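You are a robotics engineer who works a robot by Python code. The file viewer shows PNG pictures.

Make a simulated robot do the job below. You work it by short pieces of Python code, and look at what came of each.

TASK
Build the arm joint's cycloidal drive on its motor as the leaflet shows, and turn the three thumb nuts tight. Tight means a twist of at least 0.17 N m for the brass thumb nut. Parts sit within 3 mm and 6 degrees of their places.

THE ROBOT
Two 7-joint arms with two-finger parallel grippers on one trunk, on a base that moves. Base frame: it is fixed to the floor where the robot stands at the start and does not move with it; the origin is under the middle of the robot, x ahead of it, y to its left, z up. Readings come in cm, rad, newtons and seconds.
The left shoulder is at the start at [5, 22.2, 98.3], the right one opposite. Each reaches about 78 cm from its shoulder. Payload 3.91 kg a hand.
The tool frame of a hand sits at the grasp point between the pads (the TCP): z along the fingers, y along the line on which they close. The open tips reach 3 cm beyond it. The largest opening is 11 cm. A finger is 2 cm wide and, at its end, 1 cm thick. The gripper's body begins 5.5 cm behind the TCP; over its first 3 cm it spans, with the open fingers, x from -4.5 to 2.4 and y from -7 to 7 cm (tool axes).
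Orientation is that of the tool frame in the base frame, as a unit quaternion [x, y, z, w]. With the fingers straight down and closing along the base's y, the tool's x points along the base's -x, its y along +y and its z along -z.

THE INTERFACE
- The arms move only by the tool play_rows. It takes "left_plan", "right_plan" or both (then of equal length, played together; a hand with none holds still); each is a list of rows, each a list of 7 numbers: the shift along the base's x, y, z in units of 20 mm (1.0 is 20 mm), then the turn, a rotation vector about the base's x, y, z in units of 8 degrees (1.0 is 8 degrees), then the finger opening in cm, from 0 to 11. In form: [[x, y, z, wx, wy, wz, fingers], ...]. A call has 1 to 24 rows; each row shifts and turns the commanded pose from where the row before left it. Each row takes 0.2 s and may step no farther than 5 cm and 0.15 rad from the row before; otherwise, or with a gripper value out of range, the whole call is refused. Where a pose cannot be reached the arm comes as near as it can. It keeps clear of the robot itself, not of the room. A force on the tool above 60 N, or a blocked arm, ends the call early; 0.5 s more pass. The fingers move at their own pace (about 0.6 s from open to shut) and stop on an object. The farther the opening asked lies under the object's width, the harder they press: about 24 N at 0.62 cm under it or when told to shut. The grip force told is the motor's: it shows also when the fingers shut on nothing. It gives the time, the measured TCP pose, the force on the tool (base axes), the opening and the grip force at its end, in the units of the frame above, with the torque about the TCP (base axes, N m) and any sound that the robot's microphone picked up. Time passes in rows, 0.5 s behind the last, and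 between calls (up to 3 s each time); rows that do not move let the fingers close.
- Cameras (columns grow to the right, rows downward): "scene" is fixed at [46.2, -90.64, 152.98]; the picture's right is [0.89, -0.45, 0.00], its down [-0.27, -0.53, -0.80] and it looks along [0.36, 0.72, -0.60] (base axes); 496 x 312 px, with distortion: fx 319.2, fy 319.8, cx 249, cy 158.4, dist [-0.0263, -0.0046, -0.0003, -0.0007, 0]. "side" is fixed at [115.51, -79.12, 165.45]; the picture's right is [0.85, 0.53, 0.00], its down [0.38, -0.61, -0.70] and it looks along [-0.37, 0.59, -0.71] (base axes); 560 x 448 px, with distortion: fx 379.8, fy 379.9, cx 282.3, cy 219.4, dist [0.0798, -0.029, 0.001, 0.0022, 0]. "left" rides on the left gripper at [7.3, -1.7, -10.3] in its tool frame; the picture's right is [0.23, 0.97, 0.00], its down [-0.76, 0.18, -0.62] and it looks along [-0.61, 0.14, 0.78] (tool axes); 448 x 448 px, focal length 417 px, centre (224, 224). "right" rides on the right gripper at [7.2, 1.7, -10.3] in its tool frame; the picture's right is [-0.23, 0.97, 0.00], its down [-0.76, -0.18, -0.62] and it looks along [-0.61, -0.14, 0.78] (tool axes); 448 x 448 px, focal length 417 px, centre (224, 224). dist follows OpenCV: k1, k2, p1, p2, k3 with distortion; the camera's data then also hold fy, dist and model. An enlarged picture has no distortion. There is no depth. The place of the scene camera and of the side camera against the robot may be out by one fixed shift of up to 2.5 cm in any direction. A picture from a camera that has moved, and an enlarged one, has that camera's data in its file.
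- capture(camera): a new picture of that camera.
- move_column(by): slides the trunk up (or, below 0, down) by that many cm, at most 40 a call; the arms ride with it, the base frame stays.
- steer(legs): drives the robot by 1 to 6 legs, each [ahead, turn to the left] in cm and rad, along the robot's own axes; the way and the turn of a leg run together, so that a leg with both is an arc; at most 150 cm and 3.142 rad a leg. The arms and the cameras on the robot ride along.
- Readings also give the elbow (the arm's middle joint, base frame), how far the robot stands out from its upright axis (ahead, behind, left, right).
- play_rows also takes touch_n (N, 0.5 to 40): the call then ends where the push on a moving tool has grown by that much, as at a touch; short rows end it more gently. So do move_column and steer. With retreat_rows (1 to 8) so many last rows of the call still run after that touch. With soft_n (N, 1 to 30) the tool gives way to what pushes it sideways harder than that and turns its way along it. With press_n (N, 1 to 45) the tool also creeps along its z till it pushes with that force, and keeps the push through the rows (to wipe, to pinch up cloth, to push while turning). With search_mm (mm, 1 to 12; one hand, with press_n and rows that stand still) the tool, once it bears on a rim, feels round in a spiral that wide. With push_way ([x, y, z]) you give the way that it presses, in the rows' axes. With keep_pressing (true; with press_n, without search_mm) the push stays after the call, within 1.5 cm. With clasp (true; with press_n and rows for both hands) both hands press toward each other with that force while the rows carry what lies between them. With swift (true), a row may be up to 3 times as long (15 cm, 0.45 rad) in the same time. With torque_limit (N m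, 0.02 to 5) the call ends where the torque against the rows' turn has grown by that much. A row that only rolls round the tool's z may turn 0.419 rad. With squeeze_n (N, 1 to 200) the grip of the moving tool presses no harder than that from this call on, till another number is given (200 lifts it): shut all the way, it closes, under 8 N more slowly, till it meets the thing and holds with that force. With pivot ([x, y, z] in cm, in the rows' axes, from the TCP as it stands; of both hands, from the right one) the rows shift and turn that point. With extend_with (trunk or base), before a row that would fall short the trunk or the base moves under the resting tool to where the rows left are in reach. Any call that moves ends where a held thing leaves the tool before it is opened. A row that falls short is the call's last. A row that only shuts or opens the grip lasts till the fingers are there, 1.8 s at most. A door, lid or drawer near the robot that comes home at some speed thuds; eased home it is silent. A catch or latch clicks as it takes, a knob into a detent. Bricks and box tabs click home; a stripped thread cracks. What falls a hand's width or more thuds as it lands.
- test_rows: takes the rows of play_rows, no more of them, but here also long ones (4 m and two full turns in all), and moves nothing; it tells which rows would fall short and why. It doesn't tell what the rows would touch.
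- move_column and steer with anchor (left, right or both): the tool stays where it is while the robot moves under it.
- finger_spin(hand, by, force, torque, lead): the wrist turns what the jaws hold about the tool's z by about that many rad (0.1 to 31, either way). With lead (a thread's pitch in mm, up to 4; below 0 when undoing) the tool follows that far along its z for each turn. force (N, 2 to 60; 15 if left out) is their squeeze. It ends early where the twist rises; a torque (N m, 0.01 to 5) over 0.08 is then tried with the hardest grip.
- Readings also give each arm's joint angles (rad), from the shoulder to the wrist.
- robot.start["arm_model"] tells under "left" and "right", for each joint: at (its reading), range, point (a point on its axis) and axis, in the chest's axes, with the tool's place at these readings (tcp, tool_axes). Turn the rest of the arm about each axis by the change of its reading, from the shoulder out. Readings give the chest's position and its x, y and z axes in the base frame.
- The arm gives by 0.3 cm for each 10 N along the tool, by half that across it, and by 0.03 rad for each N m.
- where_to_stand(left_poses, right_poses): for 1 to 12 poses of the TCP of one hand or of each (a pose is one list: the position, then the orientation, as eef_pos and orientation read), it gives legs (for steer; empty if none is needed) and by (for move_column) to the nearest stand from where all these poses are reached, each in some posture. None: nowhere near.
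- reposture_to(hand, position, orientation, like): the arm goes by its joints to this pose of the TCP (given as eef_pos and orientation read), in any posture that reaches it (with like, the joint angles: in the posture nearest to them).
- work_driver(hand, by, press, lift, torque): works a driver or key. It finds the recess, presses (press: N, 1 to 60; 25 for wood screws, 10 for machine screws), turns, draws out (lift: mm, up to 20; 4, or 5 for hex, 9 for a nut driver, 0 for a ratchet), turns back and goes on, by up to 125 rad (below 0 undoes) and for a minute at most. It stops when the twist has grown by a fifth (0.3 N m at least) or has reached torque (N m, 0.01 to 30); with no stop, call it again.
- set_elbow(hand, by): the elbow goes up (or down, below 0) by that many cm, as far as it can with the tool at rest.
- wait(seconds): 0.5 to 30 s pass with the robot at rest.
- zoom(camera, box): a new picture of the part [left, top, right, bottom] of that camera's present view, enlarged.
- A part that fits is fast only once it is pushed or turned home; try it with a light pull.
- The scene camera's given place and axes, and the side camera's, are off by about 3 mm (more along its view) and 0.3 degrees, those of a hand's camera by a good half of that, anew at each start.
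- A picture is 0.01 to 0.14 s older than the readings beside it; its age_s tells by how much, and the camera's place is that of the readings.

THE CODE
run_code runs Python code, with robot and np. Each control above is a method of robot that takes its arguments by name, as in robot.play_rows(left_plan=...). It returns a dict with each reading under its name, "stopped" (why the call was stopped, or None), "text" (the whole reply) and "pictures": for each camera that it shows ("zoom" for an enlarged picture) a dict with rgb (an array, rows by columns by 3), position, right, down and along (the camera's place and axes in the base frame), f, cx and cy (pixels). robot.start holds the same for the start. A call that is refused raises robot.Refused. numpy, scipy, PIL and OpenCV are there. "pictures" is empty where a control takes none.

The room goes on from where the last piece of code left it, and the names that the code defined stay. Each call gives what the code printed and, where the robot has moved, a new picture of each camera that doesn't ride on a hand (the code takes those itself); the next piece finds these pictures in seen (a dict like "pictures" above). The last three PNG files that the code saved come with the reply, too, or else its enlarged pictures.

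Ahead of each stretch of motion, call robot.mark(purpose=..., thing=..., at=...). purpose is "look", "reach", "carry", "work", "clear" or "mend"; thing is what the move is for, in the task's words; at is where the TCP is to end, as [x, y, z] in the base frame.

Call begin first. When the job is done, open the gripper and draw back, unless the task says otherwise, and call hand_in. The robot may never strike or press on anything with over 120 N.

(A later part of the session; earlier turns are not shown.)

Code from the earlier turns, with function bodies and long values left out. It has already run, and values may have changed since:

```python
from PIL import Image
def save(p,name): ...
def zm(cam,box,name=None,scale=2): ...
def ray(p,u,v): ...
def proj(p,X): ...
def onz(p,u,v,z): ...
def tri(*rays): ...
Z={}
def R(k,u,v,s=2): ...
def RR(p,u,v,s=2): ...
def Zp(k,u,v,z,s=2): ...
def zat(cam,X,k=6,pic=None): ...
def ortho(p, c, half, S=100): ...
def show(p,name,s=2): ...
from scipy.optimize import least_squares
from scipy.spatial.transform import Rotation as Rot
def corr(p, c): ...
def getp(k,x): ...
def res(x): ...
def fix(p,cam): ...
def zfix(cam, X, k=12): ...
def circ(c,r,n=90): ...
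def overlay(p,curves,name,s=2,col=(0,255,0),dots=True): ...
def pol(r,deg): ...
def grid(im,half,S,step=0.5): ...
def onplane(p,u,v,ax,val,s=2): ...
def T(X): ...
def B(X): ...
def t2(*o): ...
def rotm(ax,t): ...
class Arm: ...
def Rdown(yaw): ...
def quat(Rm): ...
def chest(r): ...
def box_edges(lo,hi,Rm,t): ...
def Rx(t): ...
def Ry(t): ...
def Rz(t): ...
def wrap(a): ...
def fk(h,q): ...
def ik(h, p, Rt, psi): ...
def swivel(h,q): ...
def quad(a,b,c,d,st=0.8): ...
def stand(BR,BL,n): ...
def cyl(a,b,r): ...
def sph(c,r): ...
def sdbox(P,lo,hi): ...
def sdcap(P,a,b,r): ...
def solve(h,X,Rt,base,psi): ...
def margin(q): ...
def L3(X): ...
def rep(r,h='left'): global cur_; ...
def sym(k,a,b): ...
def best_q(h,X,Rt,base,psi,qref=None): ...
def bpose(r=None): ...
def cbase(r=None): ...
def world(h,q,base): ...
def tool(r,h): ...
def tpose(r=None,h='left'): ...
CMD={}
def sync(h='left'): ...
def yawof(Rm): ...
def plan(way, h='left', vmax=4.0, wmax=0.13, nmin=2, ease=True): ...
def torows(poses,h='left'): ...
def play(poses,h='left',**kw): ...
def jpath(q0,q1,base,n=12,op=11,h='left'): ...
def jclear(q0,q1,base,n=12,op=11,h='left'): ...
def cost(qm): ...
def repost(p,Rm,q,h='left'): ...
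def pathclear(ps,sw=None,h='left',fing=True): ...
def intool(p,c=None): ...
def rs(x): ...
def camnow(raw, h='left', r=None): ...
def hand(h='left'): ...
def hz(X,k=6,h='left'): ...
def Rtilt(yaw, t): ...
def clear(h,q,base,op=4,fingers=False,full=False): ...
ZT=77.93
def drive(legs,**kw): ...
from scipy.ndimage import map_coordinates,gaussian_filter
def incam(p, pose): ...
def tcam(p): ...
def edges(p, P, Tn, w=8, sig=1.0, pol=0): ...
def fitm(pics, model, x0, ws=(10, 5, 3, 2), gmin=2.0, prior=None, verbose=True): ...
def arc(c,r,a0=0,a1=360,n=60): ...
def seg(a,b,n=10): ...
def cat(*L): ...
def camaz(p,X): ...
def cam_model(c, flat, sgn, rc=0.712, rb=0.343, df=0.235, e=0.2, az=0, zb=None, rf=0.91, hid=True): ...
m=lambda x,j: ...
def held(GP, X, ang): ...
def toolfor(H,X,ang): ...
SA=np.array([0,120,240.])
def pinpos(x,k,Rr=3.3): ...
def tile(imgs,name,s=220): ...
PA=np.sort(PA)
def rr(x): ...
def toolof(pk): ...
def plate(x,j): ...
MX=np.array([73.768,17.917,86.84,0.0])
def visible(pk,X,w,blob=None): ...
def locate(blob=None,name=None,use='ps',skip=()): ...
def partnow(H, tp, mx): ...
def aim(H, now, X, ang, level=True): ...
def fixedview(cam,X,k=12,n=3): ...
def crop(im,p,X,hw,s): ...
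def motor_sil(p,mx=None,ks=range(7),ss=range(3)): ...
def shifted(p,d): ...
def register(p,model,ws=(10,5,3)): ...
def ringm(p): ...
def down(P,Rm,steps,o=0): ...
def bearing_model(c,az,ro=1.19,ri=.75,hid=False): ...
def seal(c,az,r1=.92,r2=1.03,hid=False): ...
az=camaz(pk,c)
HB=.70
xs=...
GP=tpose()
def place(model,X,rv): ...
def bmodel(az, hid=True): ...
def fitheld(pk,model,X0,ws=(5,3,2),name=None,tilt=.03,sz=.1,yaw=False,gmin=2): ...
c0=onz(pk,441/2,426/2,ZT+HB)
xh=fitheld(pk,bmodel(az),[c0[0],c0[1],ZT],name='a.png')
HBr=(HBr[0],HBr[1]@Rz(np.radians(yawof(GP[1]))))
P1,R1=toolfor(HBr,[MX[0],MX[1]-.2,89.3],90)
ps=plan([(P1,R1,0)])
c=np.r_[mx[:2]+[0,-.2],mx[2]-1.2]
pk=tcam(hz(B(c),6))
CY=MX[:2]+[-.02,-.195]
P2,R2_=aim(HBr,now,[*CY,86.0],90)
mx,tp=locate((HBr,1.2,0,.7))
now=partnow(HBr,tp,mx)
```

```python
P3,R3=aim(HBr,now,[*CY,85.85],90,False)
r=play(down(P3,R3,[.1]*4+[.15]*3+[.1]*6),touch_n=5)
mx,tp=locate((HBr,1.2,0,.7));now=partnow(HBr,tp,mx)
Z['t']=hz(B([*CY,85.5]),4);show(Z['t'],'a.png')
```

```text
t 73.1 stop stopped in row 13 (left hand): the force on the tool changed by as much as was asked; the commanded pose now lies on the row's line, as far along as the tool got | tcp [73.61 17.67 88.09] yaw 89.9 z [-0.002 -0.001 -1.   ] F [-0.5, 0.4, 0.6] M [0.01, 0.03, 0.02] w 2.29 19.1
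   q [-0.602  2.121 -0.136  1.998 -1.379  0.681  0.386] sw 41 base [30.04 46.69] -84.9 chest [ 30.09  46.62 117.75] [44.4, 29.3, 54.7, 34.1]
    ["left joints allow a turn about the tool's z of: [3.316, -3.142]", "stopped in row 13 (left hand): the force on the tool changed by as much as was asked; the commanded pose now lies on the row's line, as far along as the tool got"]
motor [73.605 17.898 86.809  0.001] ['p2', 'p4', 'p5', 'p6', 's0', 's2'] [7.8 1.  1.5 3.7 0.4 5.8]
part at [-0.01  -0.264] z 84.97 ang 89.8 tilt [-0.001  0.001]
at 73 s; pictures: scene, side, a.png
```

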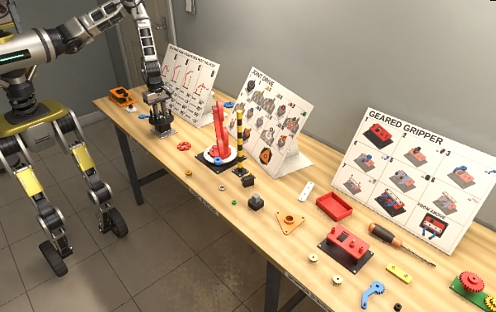

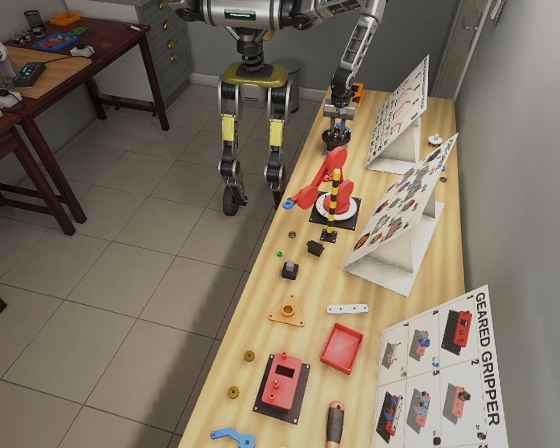

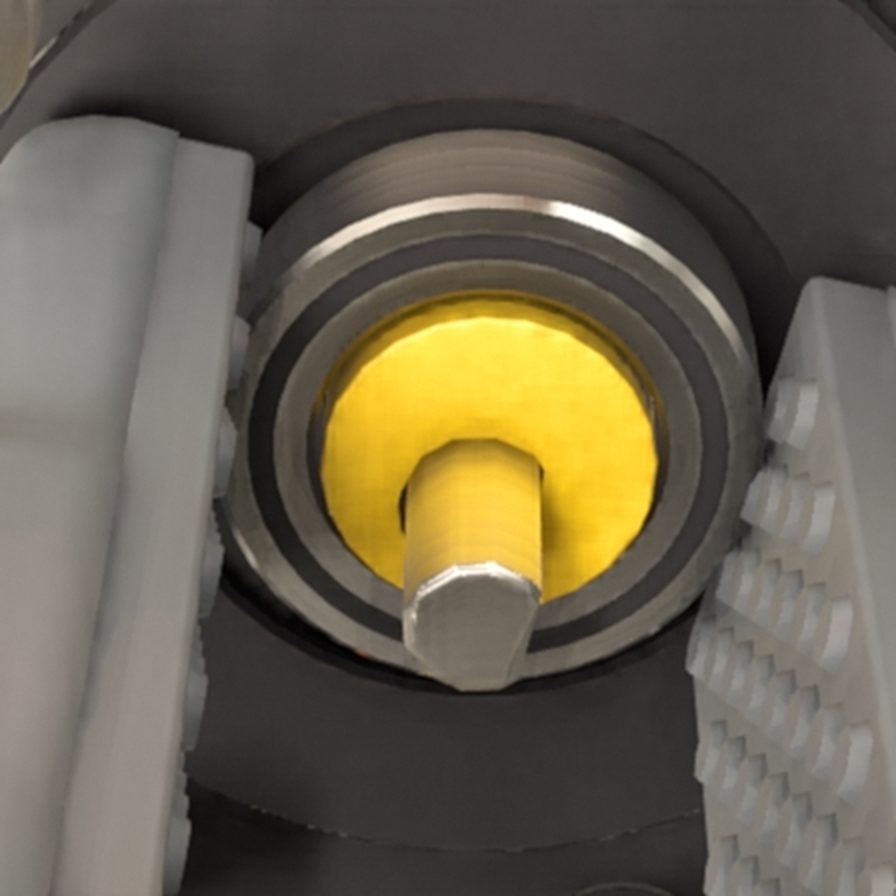

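```python
def chain(pre,way,**kw):
    CM=list(CMD['left']);CMD['left']=list(pre[-1]) if pre else CM
    ps=list(pre)+plan(way,**kw);CMD['left']=CM;return ps
def steps_open(ps,i0,o0,o1):return [(a,b,o0 if i<i0 else o1) for i,(a,b,c) in enumerate(ps)]
XR=np.array([73.72,0.95,ZT+.82])
robot.mark(purpose='clear',thing='bearing',at=L3(B([*CY,92.8])))
p0,Rc,_=CMD['left']
pre=[(p0,Rc,2.9),(p0+[0,0,.7],Rc,2.9),(p0+[0,0,2.4],Rc,2.9)]
ps=chain(pre,[(p0+[0,-1.5,5.3],Rc,2.9),((73.7,9.5,93),Rdown(93),7),((73.7,2.2,89.5),Rdown(95.6),7),((XR[0],XR[1],86.5),Rdown(95.6),7)],vmax=3)
ps=steps_open(ps,6,2.9,7);print([a.round(1) for a,b,c in ps]);pathclear(ps)
robot.mark(purpose='reach',thing='red disc',at=L3(B([*XR[:2],81.4])))
r=play(ps)
pk=tcam(hz(B(XR),2.3));Z['red1']=pk;Image.fromarray(grid(ortho(pk,XR,3.6,130),3.6,130)).save('a.png')
```

```text
[array([73.6, 17.7, 88.1]), array([73.6, 17.7, 88.8]), array([73.6, 17.7, 90.5]), array([73.6, 17.3, 91.7]), array([73.6, 16.3, 93.4]), array([73.6, 14.2, 93.3]), array([73.7, 11.4, 93.2]), array([73.7,  8.8, 92.9]), array([73.7,  6.2, 92.1]), array([73.7,  3.8, 90.9]), array([73.7,  2.1, 89.4]), array([73.7,  1.2, 87.6]), array([73.7,  1. , 86.5])]
{41: (11.9, 'fing:P', -1)}
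t 76.5 stop None | tcp [73.74  0.98 86.6 ] yaw 95.7 z [-0.003 -0.003 -1.   ] F [0.1, -0.6, 0.0] M [-0.03, 0.0, 0.02] w 7.02 0.0
   q [-1.162  2.55   0.188  1.299 -0.613  0.735  0.009] sw 24 base [30.04 46.69] -84.9 chest [ 29.94  46.62 117.73] [59.3, 29.3, 45.3, 34.1]
    ["left joints allow a turn about the tool's z of: [0.0, 0.0]"]
at 77 s; pictures: scene, side, a.png
```

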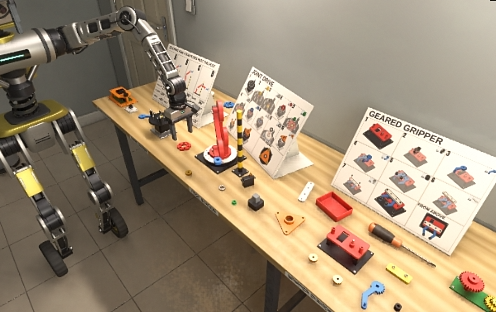

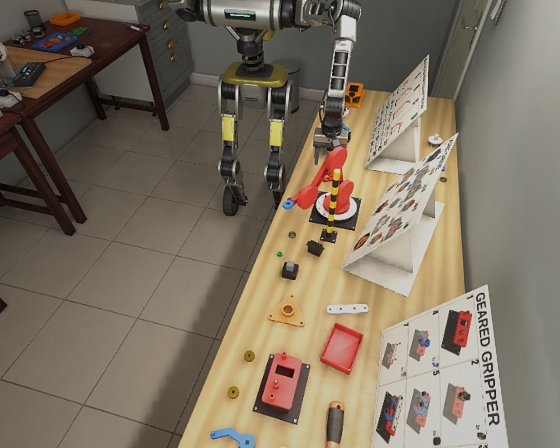

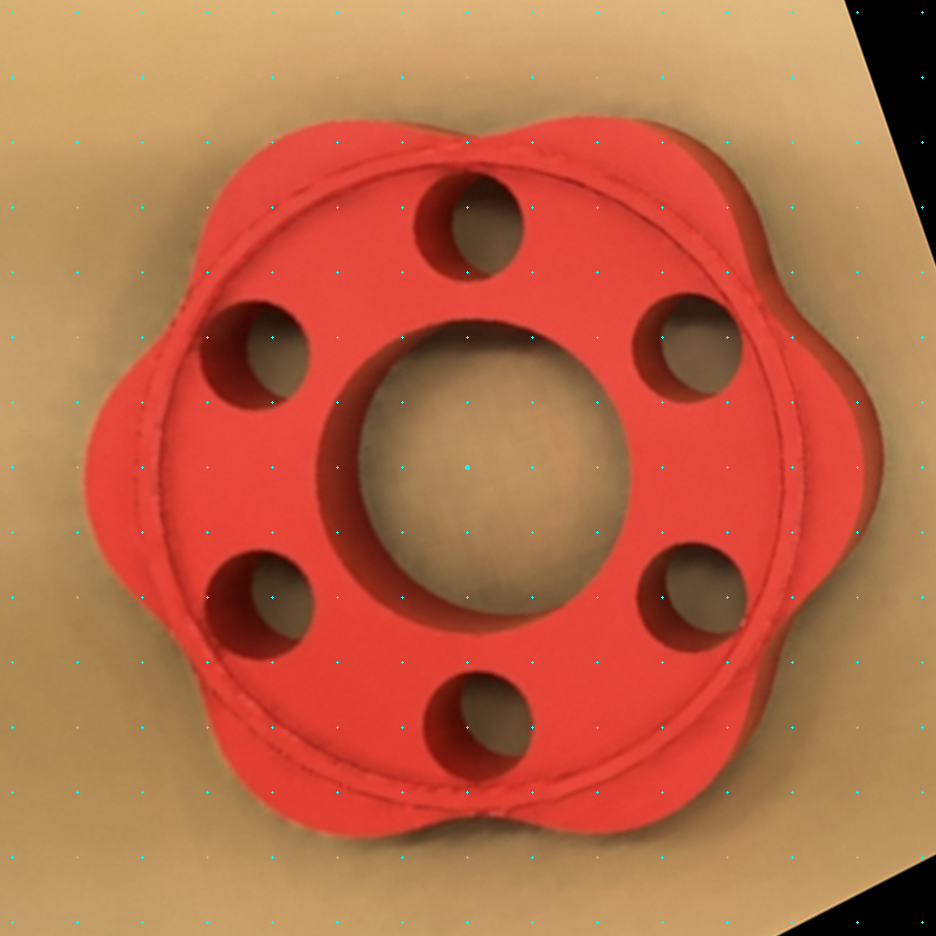

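```python
def cyc(t,rp,e=.2,Rr=3.3):
    # valley at angle 0
    x=Rr*np.cos(t)-e*np.cos(7*t);y=Rr*np.sin(t)-e*np.sin(7*t);dx=-Rr*np.sin(t)+7*e*np.sin(7*t);dy=Rr*np.cos(t)-7*e*np.cos(7*t);n=np.hypot(dx,dy)
    return np.stack([x-rp*dy/n,y+rp*dx/n,0*t],1),np.stack([dx/n,dy/n,0*t],1)
def disc_model(az,H=.8,rp=.49,rh=.42,rc=1.92,rb=1.21,hoff=0,keep=None):
    # origin at the underside, valley along x; az: camera direction in the disc frame
    P,Tn=cyc(np.radians(np.arange(0,360,2.)),rp);nrm=np.stack([Tn[:,1],-Tn[:,0]],1)@pol(1,az);L=[]
    P0,T0=cyc(np.radians(np.arange(0,360,2.)),.49);nrm=np.stack([T0[:,1],-T0[:,0]],1)@pol(1,az);far=(nrm<-.25)&(np.hypot(*P0[:,:2].T)>2.7);near=nrm>.55
    L+=[(P[far]+[0,0,H],Tn[far]),(P[near],Tn[near]),arc((0,0,H),rb,n=60),arc((0,0,0),rb,az+125,az+235,24)]
    for k in range(6):c=pol(rc,60*k+hoff);L+=[arc((*c,H),rh,n=24)]
    P,Tn=cat(*L)
    return (P,Tn) if keep is None else (P[keep],Tn[keep])
az=camaz(pk,XR)
m=lambda x,j:place(disc_model(az-1,x[3],x[4],x[5],x[6],x[7]),[x[0],x[1],ZT],[0,0,np.radians(x[2])])
xd=fitm([pk],m,[XR[0]-.07,XR[1]-.04,1,.8,.49,.42,1.92,1.21],ws=(6,3,2));overlay(pk,[m(xd,0)[0]],'a.png')
Rg=Rdown(90+xd[2]);G=np.array([xd[0],xd[1],ZT+3.45])
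ps=plan([(G+[0,0,1.5],Rg,7),(G,Rg,7)],vmax=1.5);print(robot.test_rows(left_plan=torows(ps))['text'])
for sw in(20,25,30,40):print(sw,solve('left',G,Rg,cbase(),np.radians(sw)))
```

```text
fit [73.649  0.923  1.035  0.778  0.492  0.423  1.926  1.213] n 341 med 0.1
left hand would fall short: row 1, 2, 3, 4, 5, 6 (row 1: joint 1, 2 at its end (1 is at the shoulder); short by 0.6 cm and 0.017 rad; another posture of the arm reaches the last pose; with extend_with the robot looks for a place from which the rows are in reach)
20 []
25 []
30 []
40 []
at 77 s; pictures: scene, side, a.png
```

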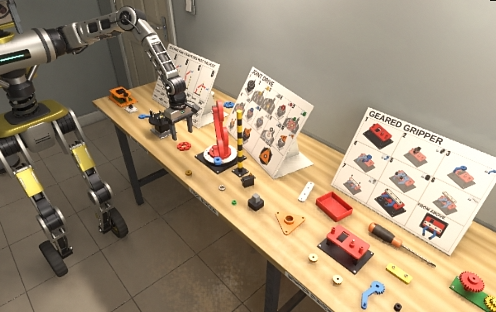

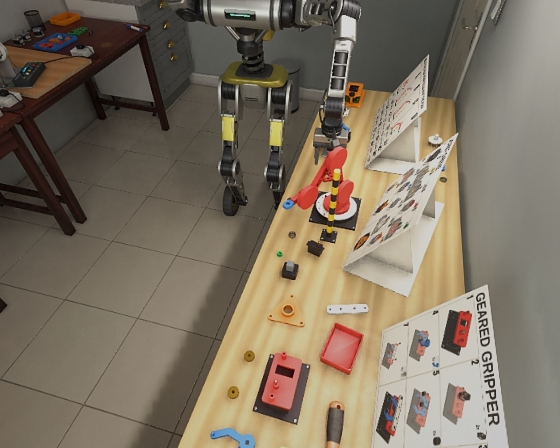

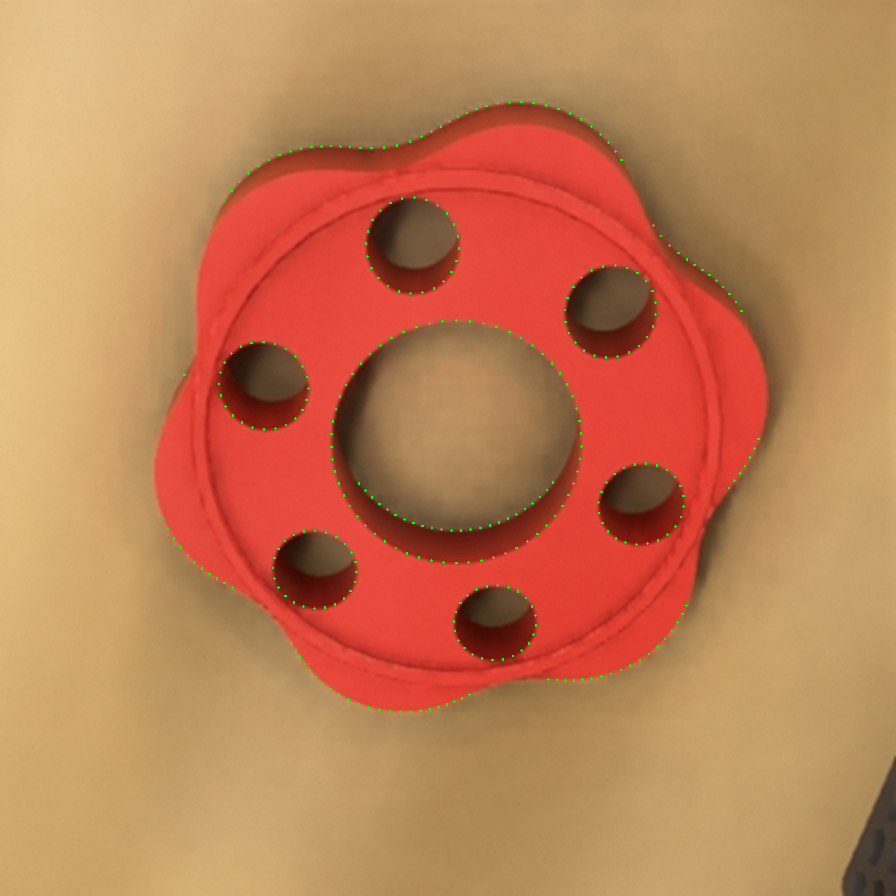

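```python
def bestmargin(X,Rm,base,qref,rng=range(-30,91,5)):
    c=[(margin(q),s,q) for s in rng for q in solve('left',X,Rm,base,np.radians(s)) if q[5]>0 and q[1]>1.5 and q[0]<1.5]
    if not c:return None
    m_,s,q=max(c,key=lambda t:t[0]);return round(m_,2),s,q.round(2)
b=cbase()
for d,dz in((6,0),(10,0),(14,0),(0,-6),(6,-4)):
    bb=(b[0]+d*np.cos(b[2]),b[1]+d*np.sin(b[2]),b[2],b[3]+dz);print(d,dz,bestmargin(G,Rg,bb,None),bestmargin([*CY,90],Rdown(60),bb,None))
```

```text
6 0 None (0.31, 30, array([-0.36,  2.25, -0.49,  2.21, -1.39,  0.51, -0.14]))
10 0 (0.04, 20, array([-1.11,  2.46,  0.03,  1.67, -0.89,  0.41,  0.16])) (0.2, 20, array([-0.34,  2.35, -0.66,  2.31, -1.46,  0.33, -0.09]))
14 0 (0.12, 25, array([-1.04,  2.34,  0.01,  1.83, -1.25,  0.41,  0.43])) (0.11, 10, array([-0.36,  2.43, -0.81,  2.4 , -1.76,  0.17,  0.14]))
0 -6 (0.01, 25, array([-1.14,  2.54,  0.2 ,  1.31, -0.64,  0.76, -0.05])) (0.45, 50, array([-0.22,  2.11, -0.24,  2.06, -1.26,  0.93, -0.23]))
6 -4 (0.1, 25, array([-1.05,  2.46,  0.11,  1.58, -0.81,  0.59,  0.09])) (0.27, 35, array([-0.15,  2.28, -0.55,  2.24, -1.26,  0.64, -0.25]))
at 77 s; pictures: none, as the robot has not moved
```

```python
r=drive([[13,0]],anchor='left')
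pk=tcam(hz(B(XR),2.3));az=camaz(pk,XR)
m=lambda x,j:place(disc_model(az-1,.78,.492,.423,1.926,1.213),[x[0],x[1],ZT],[0,0,np.radians(x[2])])
xd=fitm([pk],m,xd[:3],ws=(14,8,4,2))
Rg=Rdown(90+xd[2]);G=np.array([xd[0],xd[1],ZT+3.42])
ps=plan([(G+[0,0,1.5],Rg,7),(G,Rg,7)],vmax=1.5);ps=steps_open(ps,0,7,7);print(robot.test_rows(left_plan=torows(ps))['text'])
```

```text
t 77.0 stop None | tcp [73.74  0.99 86.61] yaw 95.7 z [-0.003 -0.003 -1.   ] F [0.3, 0.3, -0.6] M [-0.01, 0.01, 0.0] w 7.02 0.2
   q [-1.162  2.548  0.188  1.3   -0.614  0.735  0.01 ] sw 24 base [30.04 46.69] -84.9 chest [ 29.94  46.62 117.73] [59.3, 29.3, 45.3, 34.1]
fit [73.662  0.924  1.042] n 341 med 0.11
left hand would fall short: row 1, 2, 3, 4, 5, 6 (row 1: joint 1, 2 at its end (1 is at the shoulder); short by 0.3 cm and 0.0 rad; another posture of the arm reaches the last pose; with extend_with the robot looks for a place from which the rows are in reach)
at 77 s; pictures: scene, side, 294_zoom.png
```

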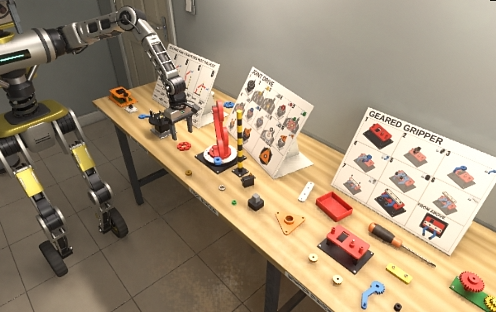

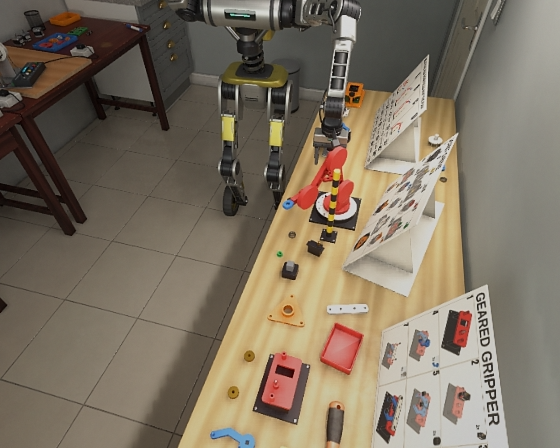

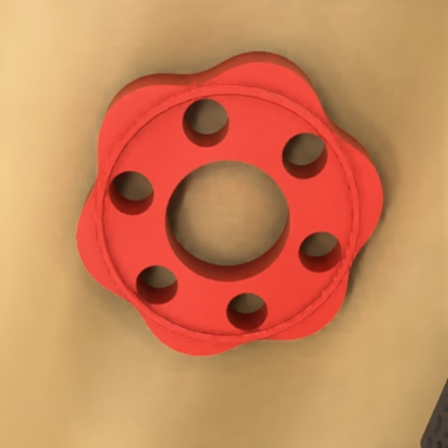

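```python
print(r['text'].split('\n')[-3:])
p0=CMD['left'][0]
for d in([0,0,0],[0,0,.5],[0,.5,.5],[0,3,3]):
    print(d,robot.test_rows(left_plan=torows([(p0+d,Rg,7),(p0+d,Rg,7)]))['text'])
```

```text
['chest axes: [[0.3612, -0.9325, 0.0], [0.9325, 0.3612, 0.0], [0.0, 0.0, 1.0]]', 'stops so far: 1', 'cut short: leg 1']
[0, 0, 0] every row is in reach
[0, 0, 0.5] every row is in reach
[0, 0.5, 0.5] every row is in reach
[0, 3, 3] every row is in reach
at 77 s; pictures: scene, side
```

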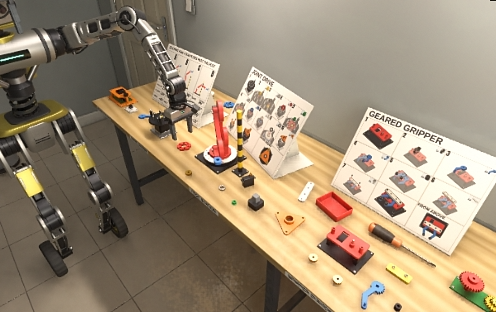

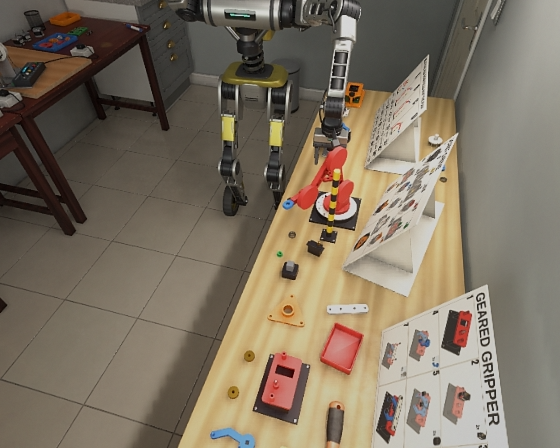

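```python
r=play([(p0+[-.04,0,.3],Rg,7),(p0+[-.07,0,.5],Rg,7)])
dz=ZT+3.43-tpose()[0][2];print(dz,tpose()[0][:2]-xd[:2])
assert np.abs(tpose()[0][:2]-xd[:2]).max()<.45
r=rep(robot.move_column(by=float(dz)));sync()
pk=tcam(hz(B(XR),1.8));az=camaz(pk,XR);show(pk,'a.png')
```

```text
t 77.8 stop None | tcp [73.69  1.05 87.15] yaw 91.0 z [-0.004 -0.001 -1.   ] F [-0.5, -0.7, -0.3] M [0.0, -0.02, -0.01] w 7.02 0.2
   q [-1.15   2.506  0.246  1.314 -0.71   0.771 -0.016] sw 28 base [30.04 46.69] -84.9 chest [ 30.1   46.57 117.52] [59.3, 29.3, 46.2, 33.9]
    ["left joints allow a turn about the tool's z of: [2.967, -2.967]"]
-5.789999999999992 [0.028 0.129]
t 79.1 stop None | tcp [73.65  1.05 81.37] yaw 91.0 z [-0.003 -0.002 -1.   ] F [-1.1, 0.4, -0.3] M [0.0, -0.02, -0.03] w 7.02 0.0
   q [-1.162  2.503  0.257  1.309 -0.719  0.768 -0.009] sw 28 base [30.04 46.69] -84.9 chest [ 30.    46.77 112.11] [59.3, 29.3, 46.2, 34.2]
at 79 s; pictures: scene, side, a.png
```

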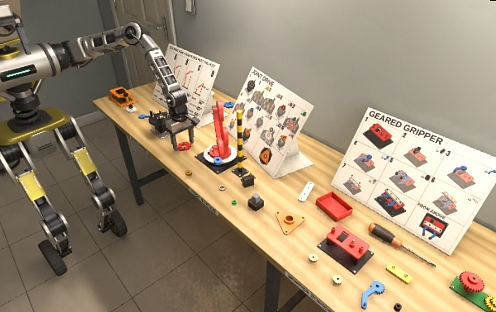

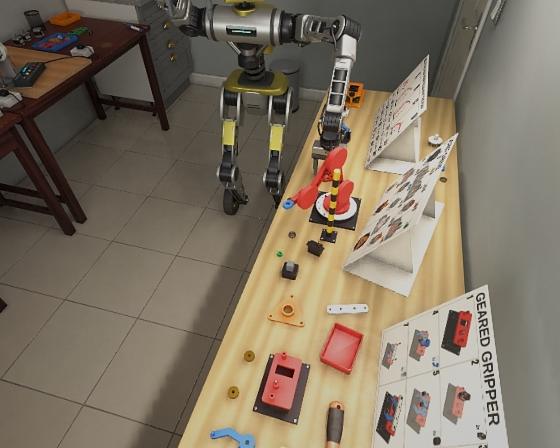

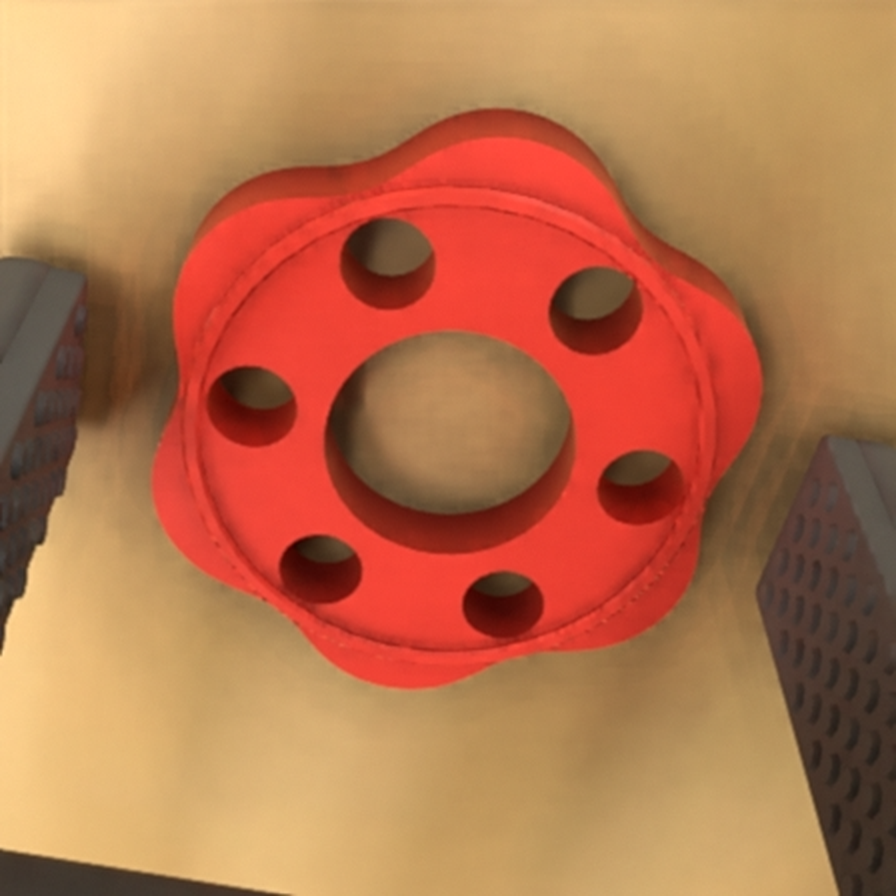

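```python
DM=lambda az:disc_model(az,.78,.492,.423,1.926,1.213)
def fitdisc(pk,X0,ang,ws=(8,4,2),name=None,DM=DM):
    az=camaz(pk,X0);mod=DM(az-ang)
    m=lambda x,j:place(place(mod,0,[0,0,np.radians(x[3])]),x[:3],[x[4],x[5],0])
    x=fitm([pk],m,[*X0,ang,0,0],ws=ws,prior=lambda x:np.r_[(x[2]-X0[2])/.2,x[4:6]/.05])
    if name:overlay(pk,[m(x,0)[0]],name)
    return x,Rot.from_rotvec([x[4],x[5],0]).as_matrix()@Rz(np.radians(x[3]))
x_,_=fitdisc(pk,[xd[0],xd[1],ZT],xd[2],ws=(12,8,4,2));print(toolof(pk)[0])
r=play([(CMD['left'][0],CMD['left'][1],0)],squeeze_n=20)
raw=hz(B(XR),1.8);pk=tcam(raw);GP=toolof(pk);xg,Rd=fitdisc(pk,x_[:3],x_[3],ws=(16,10,5,2),name='a.png')
```

```text
fit [73.709  0.95  77.95   1.029 -0.002 -0.003] n 343 med 0.11
[73.704  1.151 81.407]
t 80.0 stop None | tcp [73.65  1.03 81.37] yaw 91.0 z [-0.003 -0.002 -1.   ] F [0.3, -0.6, -0.2] M [0.03, 0.02, 0.0] w 5.48 18.1
   q [-1.162  2.503  0.257  1.309 -0.719  0.768 -0.01 ] sw 28 base [30.04 46.69] -84.9 chest [ 30.01  46.76 112.11] [59.3, 29.3, 46.2, 34.2]
    ["left joints allow a turn about the tool's z of: [2.967, -2.967]"]
fit [73.713  0.962 77.979  1.111 -0.002 -0.003] n 344 med 0.12
at 80 s; pictures: scene, side, a.png
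```

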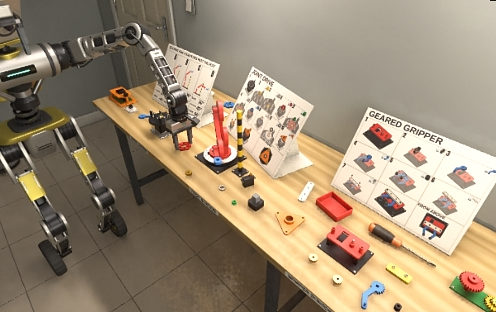

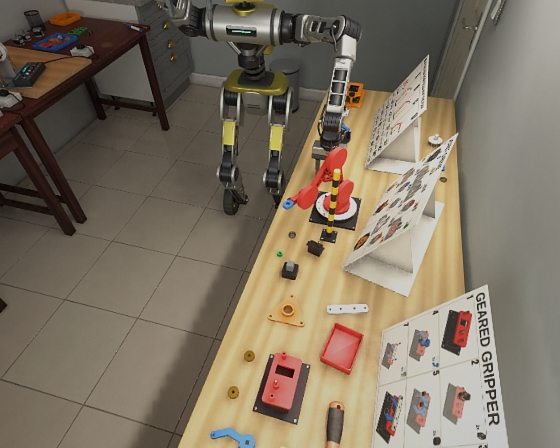

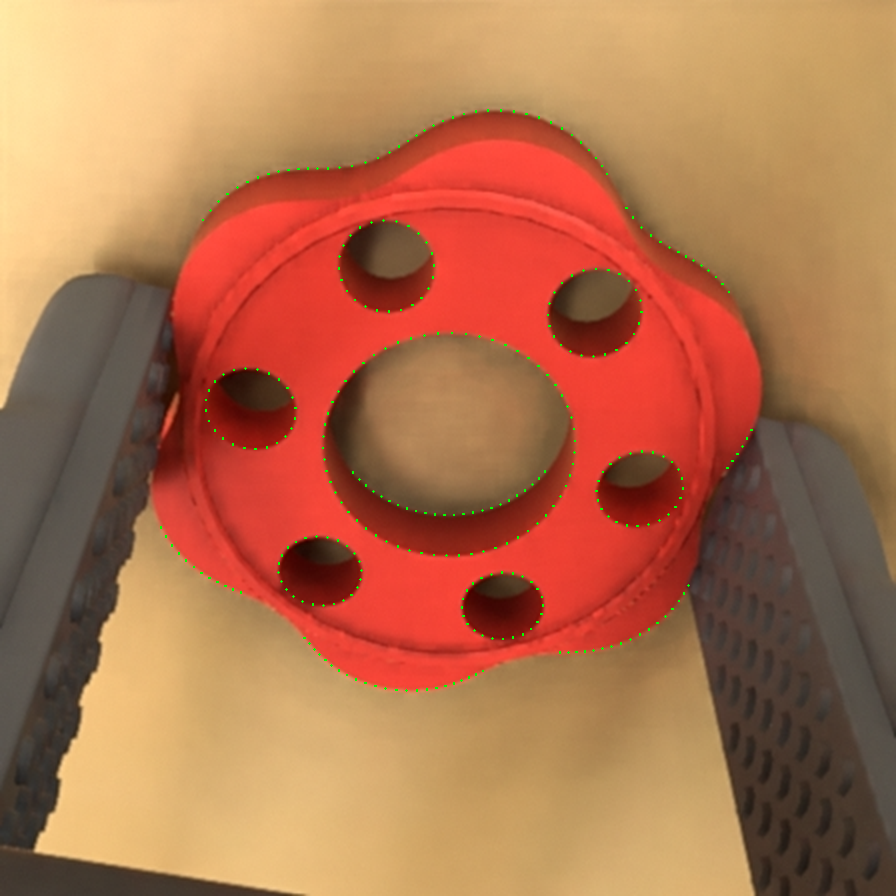

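```python
HD=(GP[1].T@(xg[:3]-GP[0]),GP[1].T@Rd);print(HD[0])
pv=fixedview('scene',[*MX[:2],86]);pv=register(pv,cat(motor_sil(pv,ks=(1,2,3,5,6),ss=(0,1)),*[arc(np.r_[MX[:2]+pol(3.3,PA[k]),MX[2]],.224,n=16) for k in(1,2,3,5,6)]))
crop(overlay(pv,[arc((*CY,85.5),1.17,n=40)[0],arc((*CY,85.64),.714,n=30)[0]],None,5),pv,[*MX[:2],85.6],300,5).save('a.png')
robot.mark(purpose='carry',thing='red disc',at=L3(B([*CY,89.9])))
p0,Rc,_=CMD['left'];P1,R1=toolfor(HD,[*CY,89.0],-30);print(P1,yawof(R1))
ps=plan([(p0+[0,.4,3.5],Rc,0),(p0+[0,4,10],Rdown(84),0),(np.array([P1[0],12,93.8]),Rdown(68),0),(P1+[0,-.5,.8],R1,0),(P1,R1,0)],vmax=3.2)
print([a.round(1) for a,b,c in ps]);t=robot.test_rows(left_plan=torows(ps))['text'];print(t)
assert t.startswith('every')
r=play(ps)
mx,tp=locate((HD,3.0,0,.85),'b.png');now=partnow(HD,tp,mx);p=hand();show(p,'c.png')
```

```text
[ 0.157 -0.01   3.428]
shift px [ 1.48 -1.27]
[73.836 17.857 92.428] 59.97622243291744
[array([73.6,  1.1, 82.6]), array([73.6,  1.5, 84.9]), array([73.6,  2.4, 87.8]), array([73.6,  4.1, 90.4]), array([73.7,  6.1, 92. ]), array([73.8,  8.9, 93.2]), array([73.8, 11.9, 93.8]), array([73.8, 15. , 93.7]), array([73.8, 17.2, 93.3]), array([73.8, 17.9, 92.4])]
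every row is in reach
t 82.4 stop None | tcp [73.76 17.88 92.38] yaw 60.2 z [-0.001  0.004 -1.   ] F [0.7, -0.7, -0.7] M [0.02, 0.0, 0.0] w 5.48 18.6
   q [-0.117  2.079 -0.248  2.066 -1.246  1.03  -0.237] sw 54 base [30.04 46.68] -84.9 chest [ 30.02  46.71 111.97] [44.4, 29.3, 55.4, 34.1]
    ["left joints allow a turn about the tool's z of: [2.793, -3.665]"]
motor [73.697 17.919 86.836  0.167] ['p4', 'p5'] [0.2 0.2]
part at [ 0.029 -0.132] z 88.99 ang -30.0 tilt [-0.003 -0.002]
at 82 s; pictures: scene, side, a.png, b.png, c.png
```

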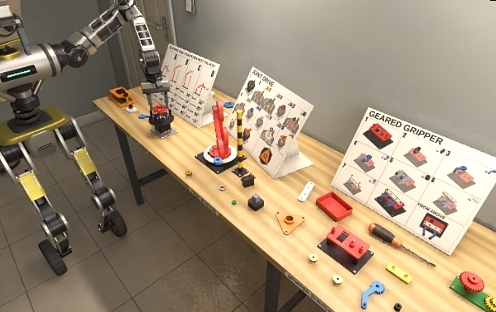

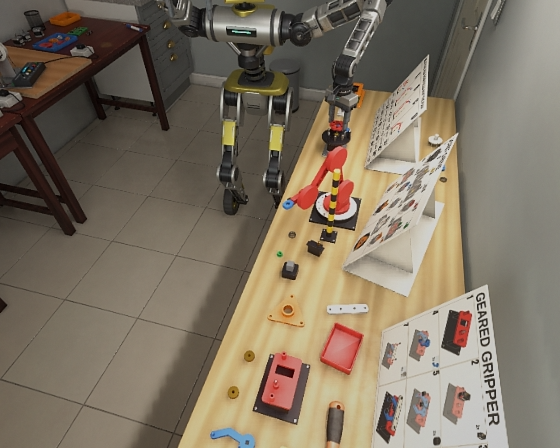

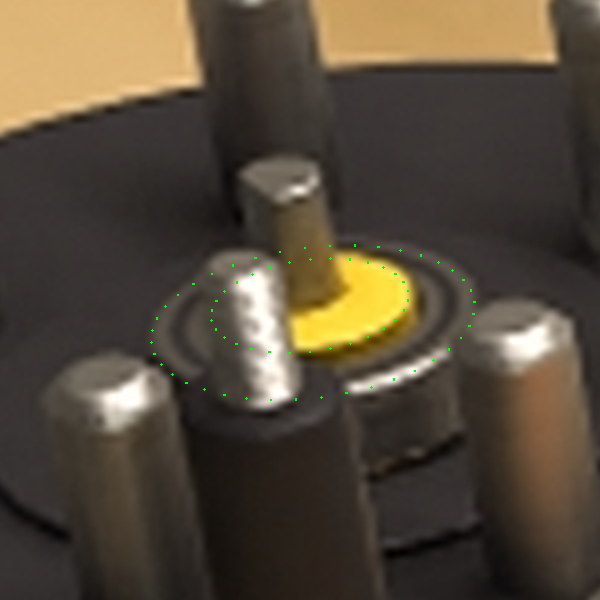

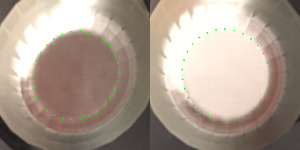

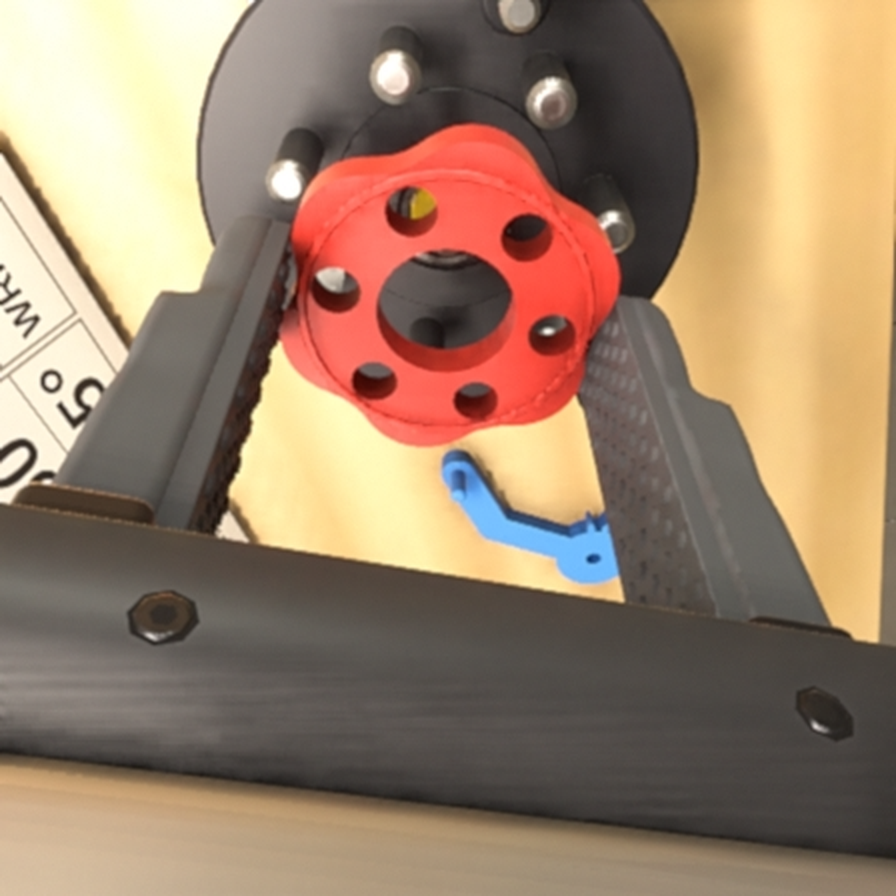

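```python
def vis_mask(pk,P,w,blob=None,thr=.15):
    tp,Rm=toolof(pk);o=np.array(pk['position']);s=np.linspace(.1,.985,100);S=(o+(P-o)[:,None]*s[None,:,None]).reshape(-1,3);Pt=(S-tp)@Rm
    d=np.min([sdbox(Pt,(-1,w/2,0),(1,w/2+1.05,3)),sdbox(Pt,(-1,-w/2-1.05,0),(1,-w/2,3)),sdbox(Pt,(-1,w/2,-6),(1,w/2+1.55,.1)),sdbox(Pt,(-1,-w/2-1.55,-6),(1,-w/2,.1)),sdbox(Pt,(-2.4,-5,-10),(2.4,5,-5.5))],0)
    if blob is not None:
        H,rad,h0,h1=blob;Q=(Pt-H[0])@H[1];d=np.minimum(d,np.maximum(np.hypot(Q[:,0],Q[:,1])-rad,np.maximum(h0-Q[:,2],Q[:,2]-h1)))
    return d.reshape(len(P),-1).min(1)>thr
def locate(blob=None,name=None,skip=(),use='ps',x0=None):
    pw=tcam(hand());w=cur_['left_gripper_width'];x0=MX.copy() if x0 is None else x0
    rim=arc((0,0,84.573-86.839),5.513,n=144);mk=vis_mask(pw,rim[0]+x0[:3],w,blob,.3)
    # leave out rim points behind the standoffs
    for k in range(3):
        c=np.r_[x0[:2]+pol(4.7,SA[k]),0];Q=proj(pw,np.linspace(c+[0,0,84.7],c+[0,0,88.5],12));mk&=np.linalg.norm(proj(pw,rim[0]+x0[:3])[:,None]-Q,axis=2).min(1)>22
    rim=(rim[0][mk],rim[1][mk]);pr_=lambda x:np.r_[(x[2]-x0[2])/.15,(x[3]-x0[3])/.2]
    mdl=lambda M,x:place(M,x[:3],[0,0,np.radians(x[3])])
    x=fitm([pw],lambda x,j:mdl(rim,x),x0,ws=(10,5,3),prior=pr_,verbose=False) if mk.sum()>20 else x0
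    F={}
    if 'p' in use:F.update({'p%d'%k:np.r_[pol(3.3,PA[k]),0] for k in range(7)})
    if 's' in use:F.update({'s%d'%k:np.r_[pol(4.698,SA[k]),1.65] for k in range(3)})
    obs={};out=[]
    for n,d in F.items():
        X=x[:3]+d;u=proj(pw,X);r0=.224 if n[0]=='p' else .196
        if n in skip or not(10<u[0]<438 and 10<u[1]<438) or not vis_mask(pw,arc(X,r0,n=8)[0],w,blob,0.02).all():continue
        pk=tcam(hz(B(X),6))
        im=gaussian_filter(np.asarray(pk['rgb']).astype(np.float32).mean(2),1.0);gy,gx=np.gradient(im);C0=proj(pk,arc(X,r0,n=48)[0]);cc=C0.mean(0);nn=C0-cc;nn/=np.linalg.norm(nn,axis=1)[:,None]
        sh=np.stack(np.meshgrid(np.arange(-20,21),np.arange(-20,21)),-1).reshape(-1,2);Q=C0[None]+sh[:,None]
        g=np.abs(map_coordinates(gx,[Q[...,1],Q[...,0]],order=1)*nn[:,0]+map_coordinates(gy,[Q[...,1],Q[...,0]],order=1)*nn[:,1]);sc=np.sqrt(np.minimum(g,4)).mean(1)
        Qi=(C0-cc)[None]*.88+cc+sh[:,None];sc-=.15*map_coordinates(im,[Qi[...,1],Qi[...,0]],order=1).std(1)
        X1=onz(pk,*(proj(pk,X)+sh[sc.argmax()]),X[2])
        f=fitm([pk],lambda x,j:arc((x[0],x[1],X[2]),r0,n=40),X1[:2],ws=(2,1.5),verbose=False,gmin=.5);obs[n]=(pk,proj(pk,np.r_[f,X[2]]),d)
        q=(obs[n][1]*2).astype(int);out.append(overlay(pk,[arc(np.r_[f,X[2]],r0,n=30)[0]],None).crop((q[0]-130,q[1]-130,q[0]+130,q[1]+130)))
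    E=edges(pw,*mdl(rim,x),w=3) if mk.sum()>20 else None
    def f(y):
        o=[proj(pk,y[:3]+Rz(np.radians(y[3]))@d)-uv for pk,uv,d in obs.values()]+[pr_(y)*.7]
        if E is not None:o.append((((proj(pw,mdl(rim,y)[0])-E[0])*E[1]).sum(1))[E[2]>2]*.6)
        return np.concatenate(o)
    s=least_squares(f,x,loss='cauchy',f_scale=1)
    print('rim',x.round(3),mk.sum(),'motor',s.x.round(3),list(obs),np.abs(s.fun[:2*len(obs)]).reshape(-1,2).max(1).round(1))
    if name and out:tile(out,name,150)
    return s.x,toolof(pw)
mx,tp=locate((HD,2.85,0,.85),'a.png');now=partnow(HD,tp,mx)
raw=hz(B(tp[0]+tp[1]@HD[0]),1.8);pk=tcam(raw);X_=tp[0]+tp[1]@HD[0];xg,Rd=fitdisc(pk,X_,-29.9,ws=(5,3,2));HD2=(tp[1].T@(xg[:3]-tp[0]),tp[1].T@Rd);print(HD2[0],HD[0]);HD=HD2
pv=fixedview('side',[*MX[:2],86]);pv=register(pv,cat(motor_sil(pv,ks=(0,3,5,6),ss=(0,2)),*[arc(np.r_[MX[:2]+pol(3.3,PA[k]),MX[2]],.224,n=16) for k in(0,3,5,6)]))
crop(overlay(pv,[arc((*CY,85.5),1.17,n=40)[0],arc((*CY,85.64),.714,n=30)[0]],None,5),pv,[*MX[:2],85.6],300,5).save('b.png')
```

```text
rim [73.725 17.914 86.82   0.   ] 83 motor [73.714 17.913 86.823 -0.126] ['p4', 'p5', 'p6'] [ 0.9  0.6 14.6]
part at [ 0.012 -0.125] z 89.00 ang -29.7 tilt [-0.003 -0.002]
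fit [ 73.722  17.772  89.017 -29.838  -0.004  -0.   ] n 344 med 0.18
[ 0.173 -0.014  3.396] [ 0.157 -0.01   3.428]
shift px [1.29 0.34]
at 82 s; pictures: a.png, b.png
```

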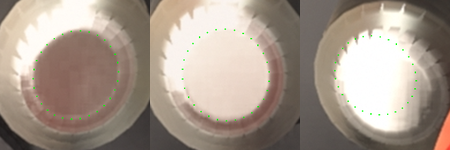

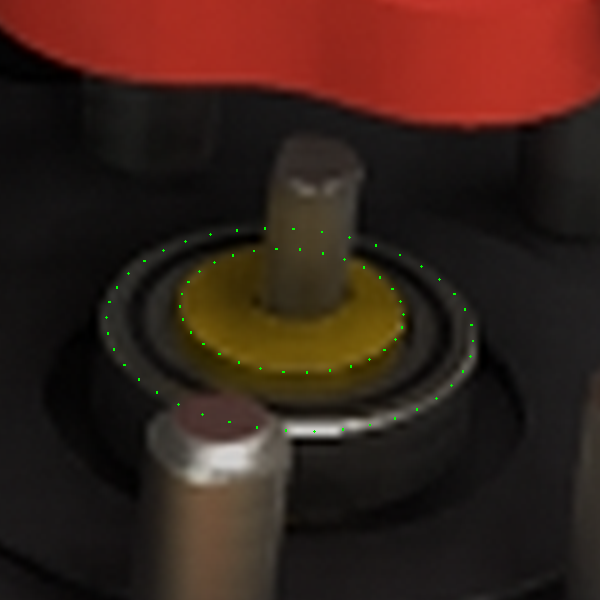

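```python
now=partnow(HD,tp,mx)
P2,R2_=aim(HD,now,[*CY,87.05],-30)
r=play(plan([(P2,R2_,0)],vmax=.8))
mx,tp=locate((HD,2.85,0,.85),'a.png');now=partnow(HD,tp,mx)
pk=tcam(hz(B([*CY,87.3]),1.5));d=mx[:3]-MX[:3]
overlay(pk,[arc(np.r_[CY,85.5]+d,r_,n=60)[0] for r_ in(.93,1.036)]+[arc(np.r_[CY,85.64]+d,.714,n=40)[0]],'b.png');
```

```text
part at [ 0.008 -0.141] z 89.03 ang -29.7 tilt [-0.     0.004]
t 83.7 stop None | tcp [73.89 17.73 90.33] yaw 59.8 z [-0.003  0.003 -1.   ] F [0.1, -0.3, -0.2] M [0.02, 0.0, -0.02] w 5.48 18.6
   q [-0.197  2.063 -0.229  2.058 -1.288  0.979 -0.225] sw 53 base [30.04 46.69] -84.9 chest [ 30.04  46.72 111.97] [44.4, 29.3, 55.6, 34.1]
    ["left joints allow a turn about the tool's z of: [2.793, -3.665]"]
rim [73.791 17.857 86.818 -0.   ] 89 motor [73.78  17.845 86.829 -0.152] ['p3', 'p4', 'p5', 's2'] [14.7  0.5  2.5  0.5]
part at [ 0.058 -0.233] z 86.98 ang -30.1 tilt [0.001 0.004]
at 84 s; pictures: scene, side, a.png, b.png
```

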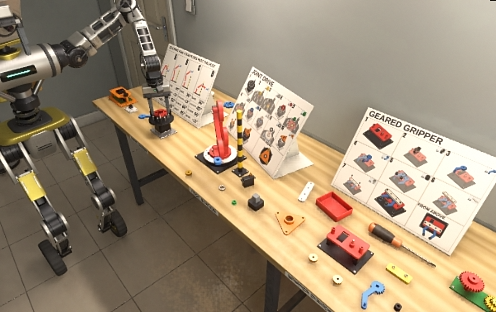

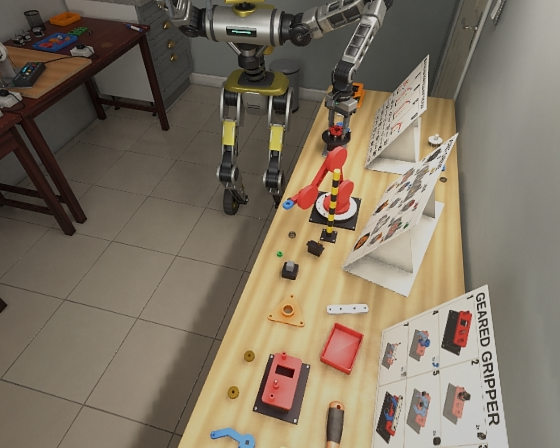

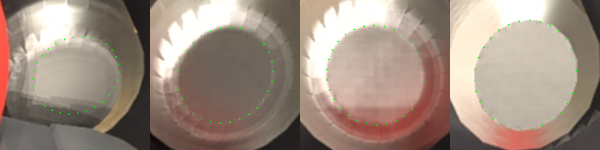

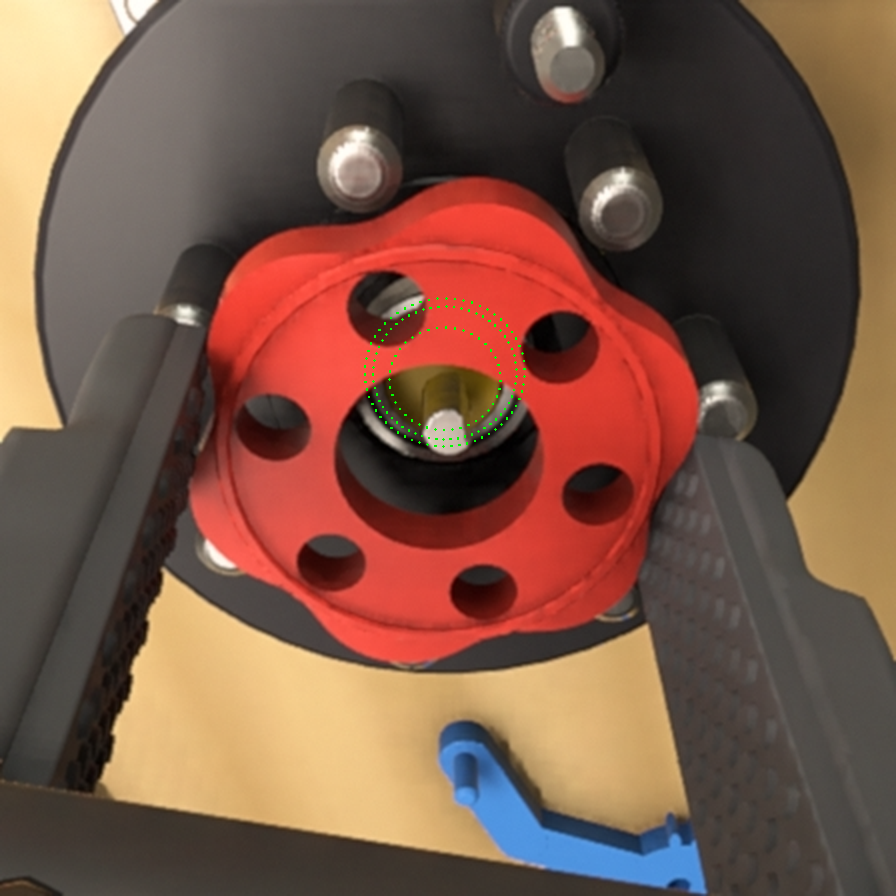

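```python
P3,R3=aim(HD,now,[*CY,86.92],-30,False)
r=play(down(P3,R3,[.09]*5),touch_n=4)
mx,tp=locate((HD,2.85,0,.85));now=partnow(HD,tp,mx)
pk=tcam(hz(B([*CY,87.0]),1.5));X_=tp[0]+tp[1]@HD[0];xg,Rd=fitdisc(pk,X_,-30,ws=(5,3,2),name='a.png');print(xg[:3]-mx[:3])
```

```text
t 85.1 stop None | tcp [73.75 17.77 90.06] yaw 59.7 z [-0.003 -0.003 -1.   ] F [0.8, -1.7, 0.9] M [-0.04, -0.04, 0.02] w 5.48 18.5
   q [-0.204  2.059 -0.234  2.061 -1.3    0.967 -0.216] sw 53 base [30.04 46.68] -84.9 chest [ 30.    46.7  111.97] [44.4, 29.3, 55.7, 34.2]
    ["left joints allow a turn about the tool's z of: [2.793, -3.665]"]
rim [73.711 17.847 86.87   0.   ] 110 motor [73.698 17.841 86.898  0.002] ['p2', 'p4', 'p5', 's2'] [1.8 0.5 0.8 1. ]
part at [-0.    -0.212] z 86.60 ang -30.3 tilt [0.001 0.009]
fit [ 73.701  17.626  86.662 -30.305  -0.009   0.   ] n 345 med 0.23
[ 0.003 -0.216 -0.236]
at 85 s; pictures: scene, side, a.png
```

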